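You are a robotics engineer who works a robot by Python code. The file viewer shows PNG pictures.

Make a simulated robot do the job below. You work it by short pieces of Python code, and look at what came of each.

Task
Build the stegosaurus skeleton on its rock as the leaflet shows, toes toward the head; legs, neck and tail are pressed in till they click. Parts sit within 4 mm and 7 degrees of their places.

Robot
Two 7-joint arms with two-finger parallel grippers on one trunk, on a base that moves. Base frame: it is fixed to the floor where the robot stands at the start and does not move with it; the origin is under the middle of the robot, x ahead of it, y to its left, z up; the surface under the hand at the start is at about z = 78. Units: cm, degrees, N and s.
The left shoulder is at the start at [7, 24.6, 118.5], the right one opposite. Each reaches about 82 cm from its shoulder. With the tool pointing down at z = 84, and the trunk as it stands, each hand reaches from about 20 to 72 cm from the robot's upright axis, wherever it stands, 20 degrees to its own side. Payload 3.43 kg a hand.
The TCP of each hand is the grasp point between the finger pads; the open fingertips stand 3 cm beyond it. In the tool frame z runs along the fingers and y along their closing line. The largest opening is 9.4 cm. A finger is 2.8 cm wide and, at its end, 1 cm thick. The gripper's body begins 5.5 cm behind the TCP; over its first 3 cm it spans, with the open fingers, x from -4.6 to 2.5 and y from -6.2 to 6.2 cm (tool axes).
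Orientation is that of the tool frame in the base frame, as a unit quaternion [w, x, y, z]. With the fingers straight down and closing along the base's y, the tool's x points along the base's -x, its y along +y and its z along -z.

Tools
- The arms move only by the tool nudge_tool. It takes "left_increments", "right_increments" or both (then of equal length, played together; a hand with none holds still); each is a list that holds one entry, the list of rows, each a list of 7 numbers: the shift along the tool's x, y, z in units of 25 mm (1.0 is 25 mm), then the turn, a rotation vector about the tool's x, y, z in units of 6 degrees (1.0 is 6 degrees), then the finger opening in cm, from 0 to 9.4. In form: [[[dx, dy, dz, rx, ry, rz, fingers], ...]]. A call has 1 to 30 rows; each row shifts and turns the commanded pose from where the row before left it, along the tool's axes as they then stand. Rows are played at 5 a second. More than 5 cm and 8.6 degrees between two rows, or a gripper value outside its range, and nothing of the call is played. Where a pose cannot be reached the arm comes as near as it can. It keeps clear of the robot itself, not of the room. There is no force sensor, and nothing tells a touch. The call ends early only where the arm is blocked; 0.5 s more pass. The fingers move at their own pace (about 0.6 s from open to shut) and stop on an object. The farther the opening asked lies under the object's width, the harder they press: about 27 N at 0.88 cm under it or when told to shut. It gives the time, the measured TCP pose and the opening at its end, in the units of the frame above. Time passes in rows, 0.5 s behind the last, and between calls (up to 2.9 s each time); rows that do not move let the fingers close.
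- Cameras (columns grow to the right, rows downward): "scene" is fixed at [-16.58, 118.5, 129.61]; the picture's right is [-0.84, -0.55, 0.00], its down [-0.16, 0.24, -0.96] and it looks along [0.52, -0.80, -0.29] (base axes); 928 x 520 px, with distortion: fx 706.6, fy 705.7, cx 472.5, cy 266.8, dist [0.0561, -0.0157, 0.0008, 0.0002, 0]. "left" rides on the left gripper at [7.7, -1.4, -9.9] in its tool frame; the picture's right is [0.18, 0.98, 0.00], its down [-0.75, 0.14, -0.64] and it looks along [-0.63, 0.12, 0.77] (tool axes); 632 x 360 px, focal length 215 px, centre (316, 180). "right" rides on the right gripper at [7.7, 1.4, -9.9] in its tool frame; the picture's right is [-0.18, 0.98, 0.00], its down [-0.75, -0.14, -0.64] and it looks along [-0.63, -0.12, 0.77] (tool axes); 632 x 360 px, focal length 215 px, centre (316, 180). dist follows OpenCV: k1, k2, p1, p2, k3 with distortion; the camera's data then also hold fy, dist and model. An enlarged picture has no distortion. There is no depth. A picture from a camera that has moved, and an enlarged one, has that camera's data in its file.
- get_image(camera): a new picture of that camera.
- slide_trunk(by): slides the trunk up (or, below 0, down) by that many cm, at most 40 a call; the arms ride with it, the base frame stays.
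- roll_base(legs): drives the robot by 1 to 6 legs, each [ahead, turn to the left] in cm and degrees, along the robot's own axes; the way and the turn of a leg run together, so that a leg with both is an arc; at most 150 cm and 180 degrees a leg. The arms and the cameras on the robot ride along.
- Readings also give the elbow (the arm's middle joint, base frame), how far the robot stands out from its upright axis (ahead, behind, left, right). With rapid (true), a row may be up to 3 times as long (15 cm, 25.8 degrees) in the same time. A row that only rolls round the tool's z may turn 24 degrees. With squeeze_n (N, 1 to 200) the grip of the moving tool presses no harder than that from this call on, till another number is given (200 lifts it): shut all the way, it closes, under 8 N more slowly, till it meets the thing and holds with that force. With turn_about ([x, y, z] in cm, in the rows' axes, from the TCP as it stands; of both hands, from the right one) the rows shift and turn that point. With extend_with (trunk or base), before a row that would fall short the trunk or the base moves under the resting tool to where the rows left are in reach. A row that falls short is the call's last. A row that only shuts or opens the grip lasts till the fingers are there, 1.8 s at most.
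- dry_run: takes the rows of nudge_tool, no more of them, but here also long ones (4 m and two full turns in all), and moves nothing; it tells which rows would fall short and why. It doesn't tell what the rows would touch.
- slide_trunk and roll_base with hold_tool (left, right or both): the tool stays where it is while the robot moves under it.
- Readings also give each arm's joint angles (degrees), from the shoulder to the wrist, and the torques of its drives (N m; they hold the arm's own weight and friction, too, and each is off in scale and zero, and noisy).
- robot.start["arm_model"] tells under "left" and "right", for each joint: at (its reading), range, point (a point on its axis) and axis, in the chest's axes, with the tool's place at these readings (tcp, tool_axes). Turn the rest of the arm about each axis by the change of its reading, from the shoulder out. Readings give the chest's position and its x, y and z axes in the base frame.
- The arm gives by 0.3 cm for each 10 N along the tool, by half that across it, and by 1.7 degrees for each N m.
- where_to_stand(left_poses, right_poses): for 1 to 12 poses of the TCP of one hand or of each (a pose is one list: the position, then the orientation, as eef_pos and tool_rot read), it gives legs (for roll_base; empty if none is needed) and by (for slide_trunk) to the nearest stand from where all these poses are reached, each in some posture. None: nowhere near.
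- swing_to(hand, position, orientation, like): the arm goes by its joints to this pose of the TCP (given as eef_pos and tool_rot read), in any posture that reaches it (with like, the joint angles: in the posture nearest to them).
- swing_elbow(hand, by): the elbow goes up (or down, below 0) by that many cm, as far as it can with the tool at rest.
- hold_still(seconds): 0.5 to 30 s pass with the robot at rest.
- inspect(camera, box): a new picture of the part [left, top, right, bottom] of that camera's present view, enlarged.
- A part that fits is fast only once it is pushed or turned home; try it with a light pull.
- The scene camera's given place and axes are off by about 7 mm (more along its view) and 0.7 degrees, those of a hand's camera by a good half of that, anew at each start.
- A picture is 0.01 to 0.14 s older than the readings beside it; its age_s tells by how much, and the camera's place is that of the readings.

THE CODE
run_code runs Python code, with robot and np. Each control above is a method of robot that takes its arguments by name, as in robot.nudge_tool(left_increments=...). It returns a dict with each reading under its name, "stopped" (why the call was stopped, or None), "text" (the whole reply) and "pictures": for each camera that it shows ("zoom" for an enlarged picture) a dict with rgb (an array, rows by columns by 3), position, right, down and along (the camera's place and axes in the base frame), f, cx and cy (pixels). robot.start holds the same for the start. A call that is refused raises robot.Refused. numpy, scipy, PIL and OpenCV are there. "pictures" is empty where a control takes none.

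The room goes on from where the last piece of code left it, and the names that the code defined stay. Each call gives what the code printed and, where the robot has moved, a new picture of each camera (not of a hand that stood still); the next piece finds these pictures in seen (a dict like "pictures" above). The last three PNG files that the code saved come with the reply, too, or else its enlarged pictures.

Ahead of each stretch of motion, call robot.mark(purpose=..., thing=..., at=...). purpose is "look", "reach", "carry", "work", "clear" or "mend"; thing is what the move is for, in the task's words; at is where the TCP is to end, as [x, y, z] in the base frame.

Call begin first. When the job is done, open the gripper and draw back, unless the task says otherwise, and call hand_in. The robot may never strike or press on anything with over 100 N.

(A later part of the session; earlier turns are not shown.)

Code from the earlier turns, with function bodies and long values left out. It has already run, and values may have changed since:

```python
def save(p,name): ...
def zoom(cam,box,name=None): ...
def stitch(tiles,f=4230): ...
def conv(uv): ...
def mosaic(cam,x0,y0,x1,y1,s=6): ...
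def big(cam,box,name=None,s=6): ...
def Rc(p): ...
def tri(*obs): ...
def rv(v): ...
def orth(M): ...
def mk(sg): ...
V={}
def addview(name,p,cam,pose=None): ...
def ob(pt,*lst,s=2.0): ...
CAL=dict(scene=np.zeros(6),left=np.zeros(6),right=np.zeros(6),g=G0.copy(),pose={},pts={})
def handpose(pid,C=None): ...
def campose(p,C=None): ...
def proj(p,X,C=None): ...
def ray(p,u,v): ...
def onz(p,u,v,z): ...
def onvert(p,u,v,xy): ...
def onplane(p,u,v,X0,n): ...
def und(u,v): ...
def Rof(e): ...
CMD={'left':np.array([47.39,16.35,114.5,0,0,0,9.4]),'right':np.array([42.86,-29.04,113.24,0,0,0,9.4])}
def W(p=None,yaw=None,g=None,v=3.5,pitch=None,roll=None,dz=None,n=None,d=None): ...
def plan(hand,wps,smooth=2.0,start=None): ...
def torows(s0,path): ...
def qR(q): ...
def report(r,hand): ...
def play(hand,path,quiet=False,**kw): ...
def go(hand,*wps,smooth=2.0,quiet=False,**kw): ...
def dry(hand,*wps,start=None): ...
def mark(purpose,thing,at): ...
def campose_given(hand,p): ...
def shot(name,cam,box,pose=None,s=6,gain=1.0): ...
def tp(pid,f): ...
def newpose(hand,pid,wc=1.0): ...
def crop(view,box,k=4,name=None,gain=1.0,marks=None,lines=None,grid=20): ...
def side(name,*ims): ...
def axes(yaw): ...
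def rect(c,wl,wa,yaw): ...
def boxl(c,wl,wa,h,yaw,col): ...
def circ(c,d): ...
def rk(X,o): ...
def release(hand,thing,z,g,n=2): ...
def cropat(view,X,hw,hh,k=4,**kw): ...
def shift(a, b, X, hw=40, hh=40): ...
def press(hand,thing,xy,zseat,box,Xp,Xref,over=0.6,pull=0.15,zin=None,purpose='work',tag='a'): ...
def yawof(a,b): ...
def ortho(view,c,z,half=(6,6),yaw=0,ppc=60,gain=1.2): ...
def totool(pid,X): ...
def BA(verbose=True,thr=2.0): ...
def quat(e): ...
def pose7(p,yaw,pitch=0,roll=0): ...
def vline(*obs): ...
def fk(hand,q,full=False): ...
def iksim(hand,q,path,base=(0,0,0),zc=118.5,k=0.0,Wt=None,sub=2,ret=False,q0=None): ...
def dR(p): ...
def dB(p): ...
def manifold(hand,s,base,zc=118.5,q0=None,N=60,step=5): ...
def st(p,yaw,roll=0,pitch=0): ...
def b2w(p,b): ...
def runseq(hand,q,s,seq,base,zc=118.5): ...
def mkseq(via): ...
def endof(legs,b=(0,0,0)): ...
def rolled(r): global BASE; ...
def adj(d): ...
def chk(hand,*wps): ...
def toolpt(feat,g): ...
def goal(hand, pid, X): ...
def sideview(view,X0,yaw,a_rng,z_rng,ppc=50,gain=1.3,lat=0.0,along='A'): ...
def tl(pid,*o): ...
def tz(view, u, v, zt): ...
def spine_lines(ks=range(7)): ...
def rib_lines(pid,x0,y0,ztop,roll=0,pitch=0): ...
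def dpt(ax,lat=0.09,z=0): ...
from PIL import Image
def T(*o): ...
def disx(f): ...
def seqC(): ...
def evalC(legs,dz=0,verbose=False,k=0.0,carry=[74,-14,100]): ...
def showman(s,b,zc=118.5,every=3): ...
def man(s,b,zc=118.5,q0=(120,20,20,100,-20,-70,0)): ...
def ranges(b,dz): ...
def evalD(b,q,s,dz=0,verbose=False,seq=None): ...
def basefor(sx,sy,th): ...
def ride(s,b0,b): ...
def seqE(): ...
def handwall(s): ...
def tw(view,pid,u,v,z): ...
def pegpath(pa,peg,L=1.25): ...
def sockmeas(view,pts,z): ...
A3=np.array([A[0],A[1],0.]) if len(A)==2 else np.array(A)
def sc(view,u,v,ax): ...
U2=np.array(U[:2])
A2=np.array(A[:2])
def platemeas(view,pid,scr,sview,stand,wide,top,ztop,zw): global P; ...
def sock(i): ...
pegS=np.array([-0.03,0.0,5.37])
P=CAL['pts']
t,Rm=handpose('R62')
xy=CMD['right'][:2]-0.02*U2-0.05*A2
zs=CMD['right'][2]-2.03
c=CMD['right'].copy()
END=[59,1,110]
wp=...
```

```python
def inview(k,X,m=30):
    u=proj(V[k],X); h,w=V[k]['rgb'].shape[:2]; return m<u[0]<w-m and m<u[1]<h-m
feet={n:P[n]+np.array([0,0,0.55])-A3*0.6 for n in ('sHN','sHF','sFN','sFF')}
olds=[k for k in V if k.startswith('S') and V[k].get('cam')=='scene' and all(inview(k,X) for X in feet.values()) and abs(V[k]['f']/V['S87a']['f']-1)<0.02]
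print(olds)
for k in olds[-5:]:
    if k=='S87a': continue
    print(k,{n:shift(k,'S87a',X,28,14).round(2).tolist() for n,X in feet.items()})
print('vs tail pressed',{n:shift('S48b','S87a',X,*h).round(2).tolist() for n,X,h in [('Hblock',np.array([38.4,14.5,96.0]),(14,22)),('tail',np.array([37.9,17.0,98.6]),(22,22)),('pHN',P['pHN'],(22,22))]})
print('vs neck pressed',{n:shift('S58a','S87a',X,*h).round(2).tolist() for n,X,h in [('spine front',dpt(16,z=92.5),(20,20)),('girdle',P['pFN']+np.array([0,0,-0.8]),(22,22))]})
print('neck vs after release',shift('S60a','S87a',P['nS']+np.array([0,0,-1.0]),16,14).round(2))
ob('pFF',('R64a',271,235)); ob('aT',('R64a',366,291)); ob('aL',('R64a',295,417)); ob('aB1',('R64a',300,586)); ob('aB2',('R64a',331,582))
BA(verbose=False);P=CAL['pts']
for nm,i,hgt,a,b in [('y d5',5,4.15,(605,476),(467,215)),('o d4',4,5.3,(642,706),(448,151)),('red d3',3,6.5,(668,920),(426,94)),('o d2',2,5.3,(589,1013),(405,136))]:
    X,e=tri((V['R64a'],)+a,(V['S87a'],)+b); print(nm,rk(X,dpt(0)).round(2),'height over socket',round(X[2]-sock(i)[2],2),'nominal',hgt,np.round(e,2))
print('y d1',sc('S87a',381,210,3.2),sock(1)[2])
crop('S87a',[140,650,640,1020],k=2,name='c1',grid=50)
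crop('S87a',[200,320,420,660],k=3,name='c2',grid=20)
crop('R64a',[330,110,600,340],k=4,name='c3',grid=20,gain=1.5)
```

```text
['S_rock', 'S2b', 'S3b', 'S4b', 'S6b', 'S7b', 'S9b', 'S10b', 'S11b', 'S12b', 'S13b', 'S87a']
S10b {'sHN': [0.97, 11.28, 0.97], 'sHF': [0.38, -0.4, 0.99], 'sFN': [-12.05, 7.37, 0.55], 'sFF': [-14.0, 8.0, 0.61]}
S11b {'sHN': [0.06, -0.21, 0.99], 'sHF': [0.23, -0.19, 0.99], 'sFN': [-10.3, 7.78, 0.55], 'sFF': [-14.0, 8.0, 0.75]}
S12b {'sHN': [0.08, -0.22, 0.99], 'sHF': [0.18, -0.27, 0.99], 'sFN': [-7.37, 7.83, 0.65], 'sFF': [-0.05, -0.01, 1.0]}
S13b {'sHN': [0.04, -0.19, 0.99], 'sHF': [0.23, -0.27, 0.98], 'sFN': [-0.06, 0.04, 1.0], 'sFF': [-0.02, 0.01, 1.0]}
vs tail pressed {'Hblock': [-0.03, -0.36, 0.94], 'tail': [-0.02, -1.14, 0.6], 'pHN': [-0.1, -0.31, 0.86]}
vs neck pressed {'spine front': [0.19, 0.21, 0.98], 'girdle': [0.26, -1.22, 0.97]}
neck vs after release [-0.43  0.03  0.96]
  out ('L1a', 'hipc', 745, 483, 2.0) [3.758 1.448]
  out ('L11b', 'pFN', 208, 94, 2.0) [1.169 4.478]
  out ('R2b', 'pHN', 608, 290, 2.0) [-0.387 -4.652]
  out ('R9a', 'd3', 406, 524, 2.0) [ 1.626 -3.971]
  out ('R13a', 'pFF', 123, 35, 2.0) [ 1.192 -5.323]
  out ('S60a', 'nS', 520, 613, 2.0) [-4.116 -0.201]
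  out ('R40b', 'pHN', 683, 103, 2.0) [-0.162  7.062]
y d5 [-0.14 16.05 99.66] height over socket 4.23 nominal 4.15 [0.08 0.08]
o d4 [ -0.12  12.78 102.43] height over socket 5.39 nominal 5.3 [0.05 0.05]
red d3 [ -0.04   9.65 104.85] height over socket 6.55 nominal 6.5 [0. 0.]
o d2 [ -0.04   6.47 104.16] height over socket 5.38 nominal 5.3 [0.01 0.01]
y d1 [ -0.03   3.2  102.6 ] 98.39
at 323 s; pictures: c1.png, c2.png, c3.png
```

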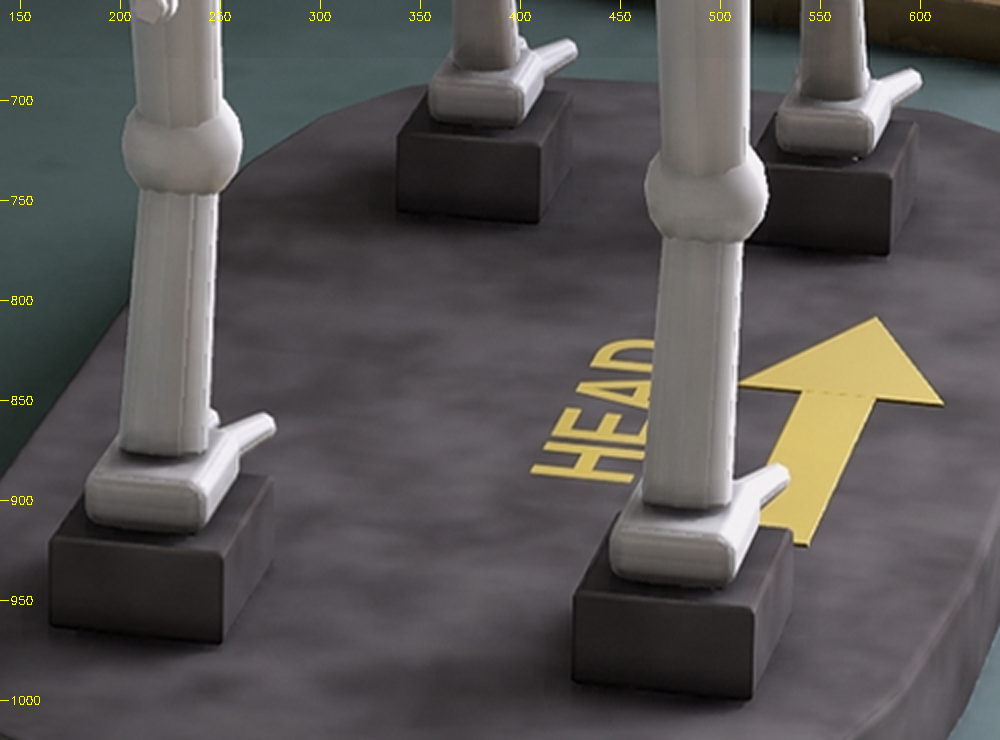

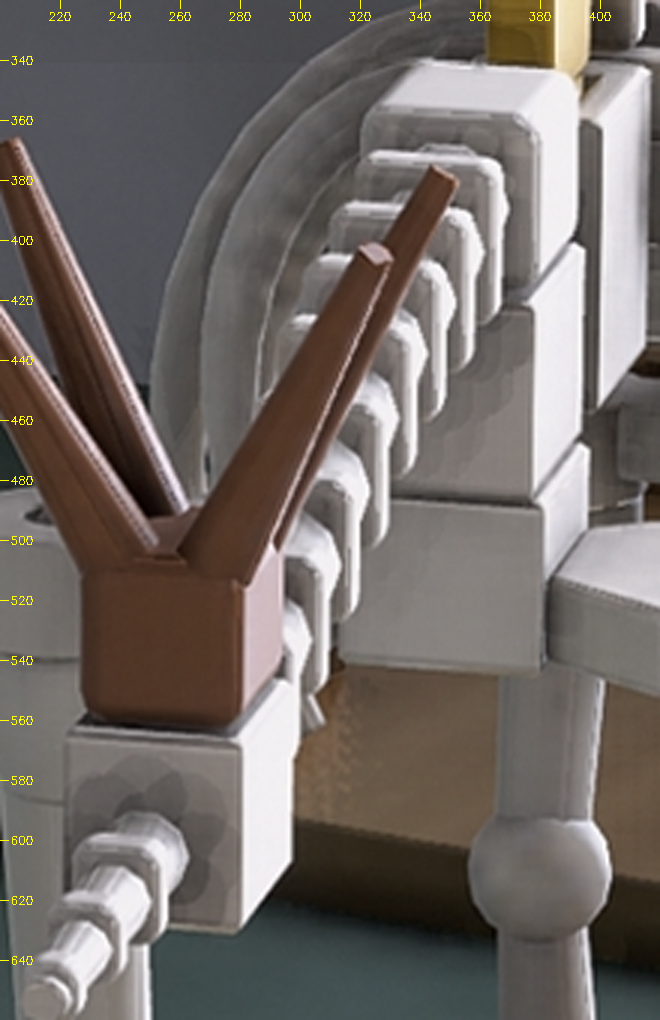

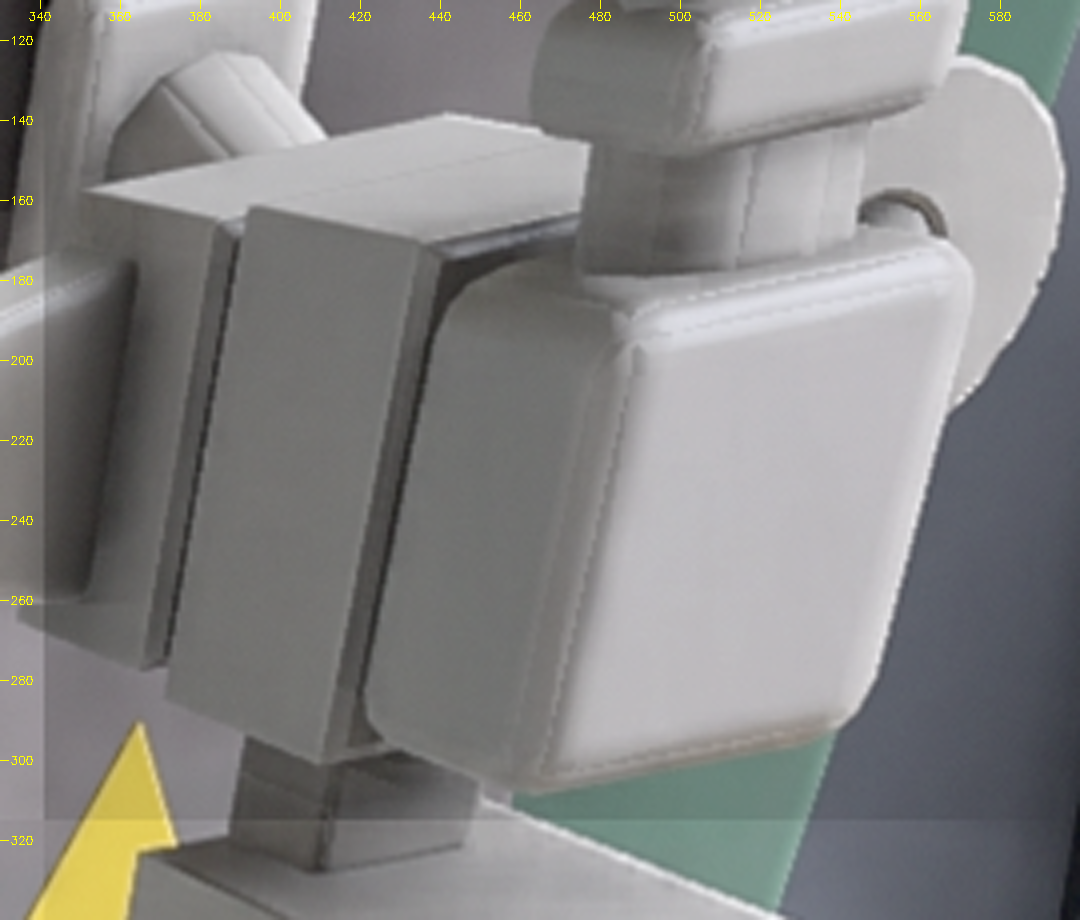

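```python
shot('S88a','scene',[480,130,634,300])
def cr(k): return Image.fromarray(V[k]['rgb'][590:660,460:540]).resize((640,560),Image.BICUBIC)
im=Image.new('RGB',(1280,560)); im.paste(cr('S58a'),(0,0)); im.paste(cr('S88a'),(640,0)); im.save('cmp.png')
for k in ('S58a','S88a'):
    col=V[k]['rgb'][604:622,484:492].astype(float).mean((1,2)); print(k,col.round(0).tolist())
```

```text
S88a (1025, 938, 3)
S58a [76.0, 75.0, 75.0, 75.0, 75.0, 76.0, 73.0, 69.0, 104.0, 137.0, 131.0, 99.0, 76.0, 64.0, 51.0, 42.0, 37.0, 36.0]
S88a [84.0, 85.0, 85.0, 85.0, 84.0, 83.0, 74.0, 77.0, 145.0, 184.0, 173.0, 178.0, 182.0, 178.0, 179.0, 178.0, 177.0, 176.0]
at 323 s; pictures: S88a.png, cmp.png
```

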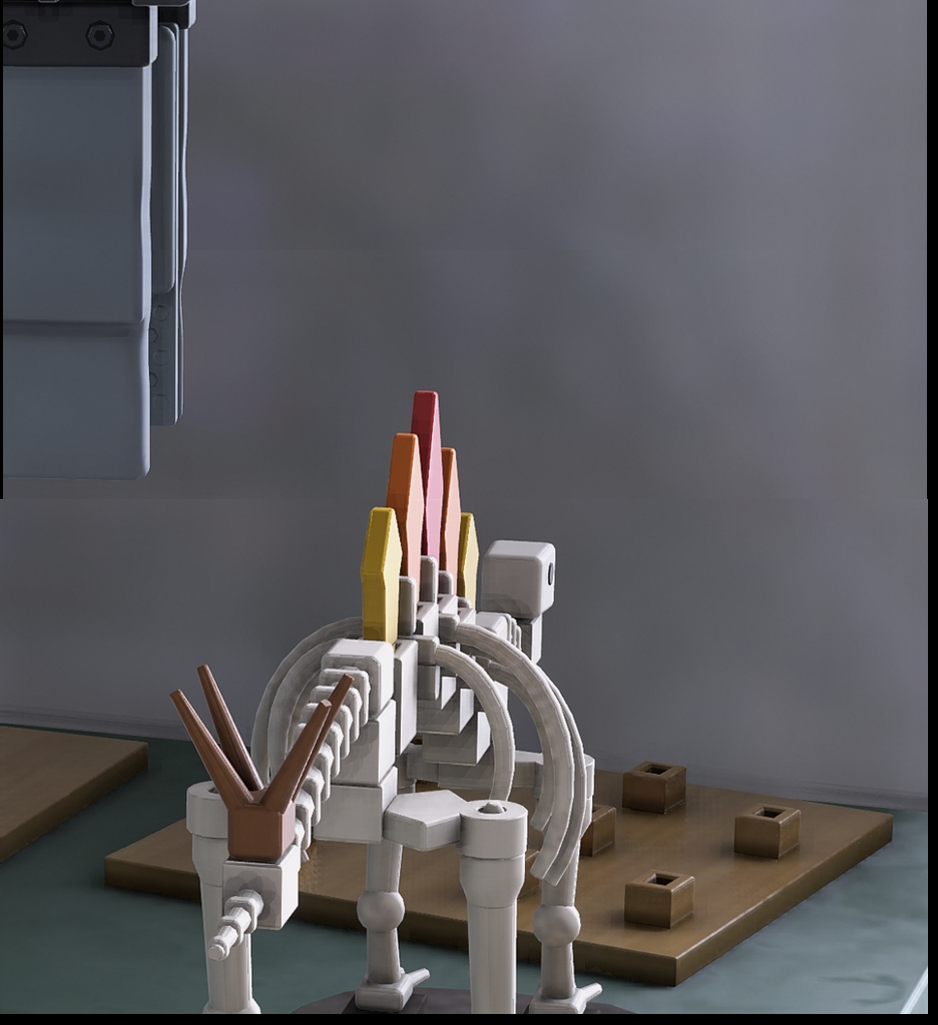

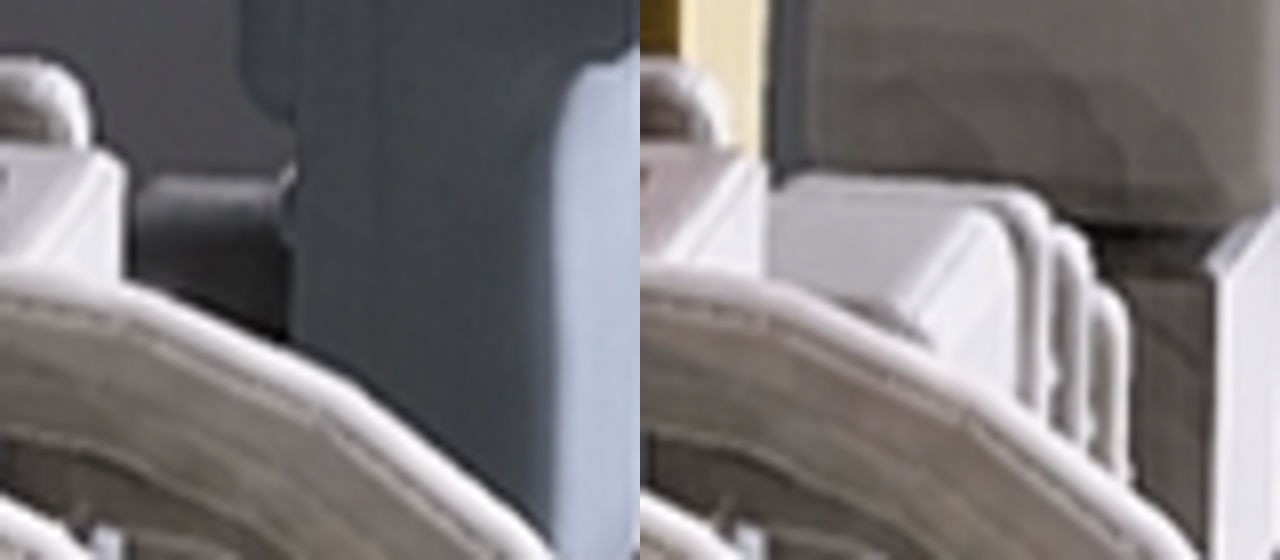

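Request:
hand_in()

```text
Handed in.
```

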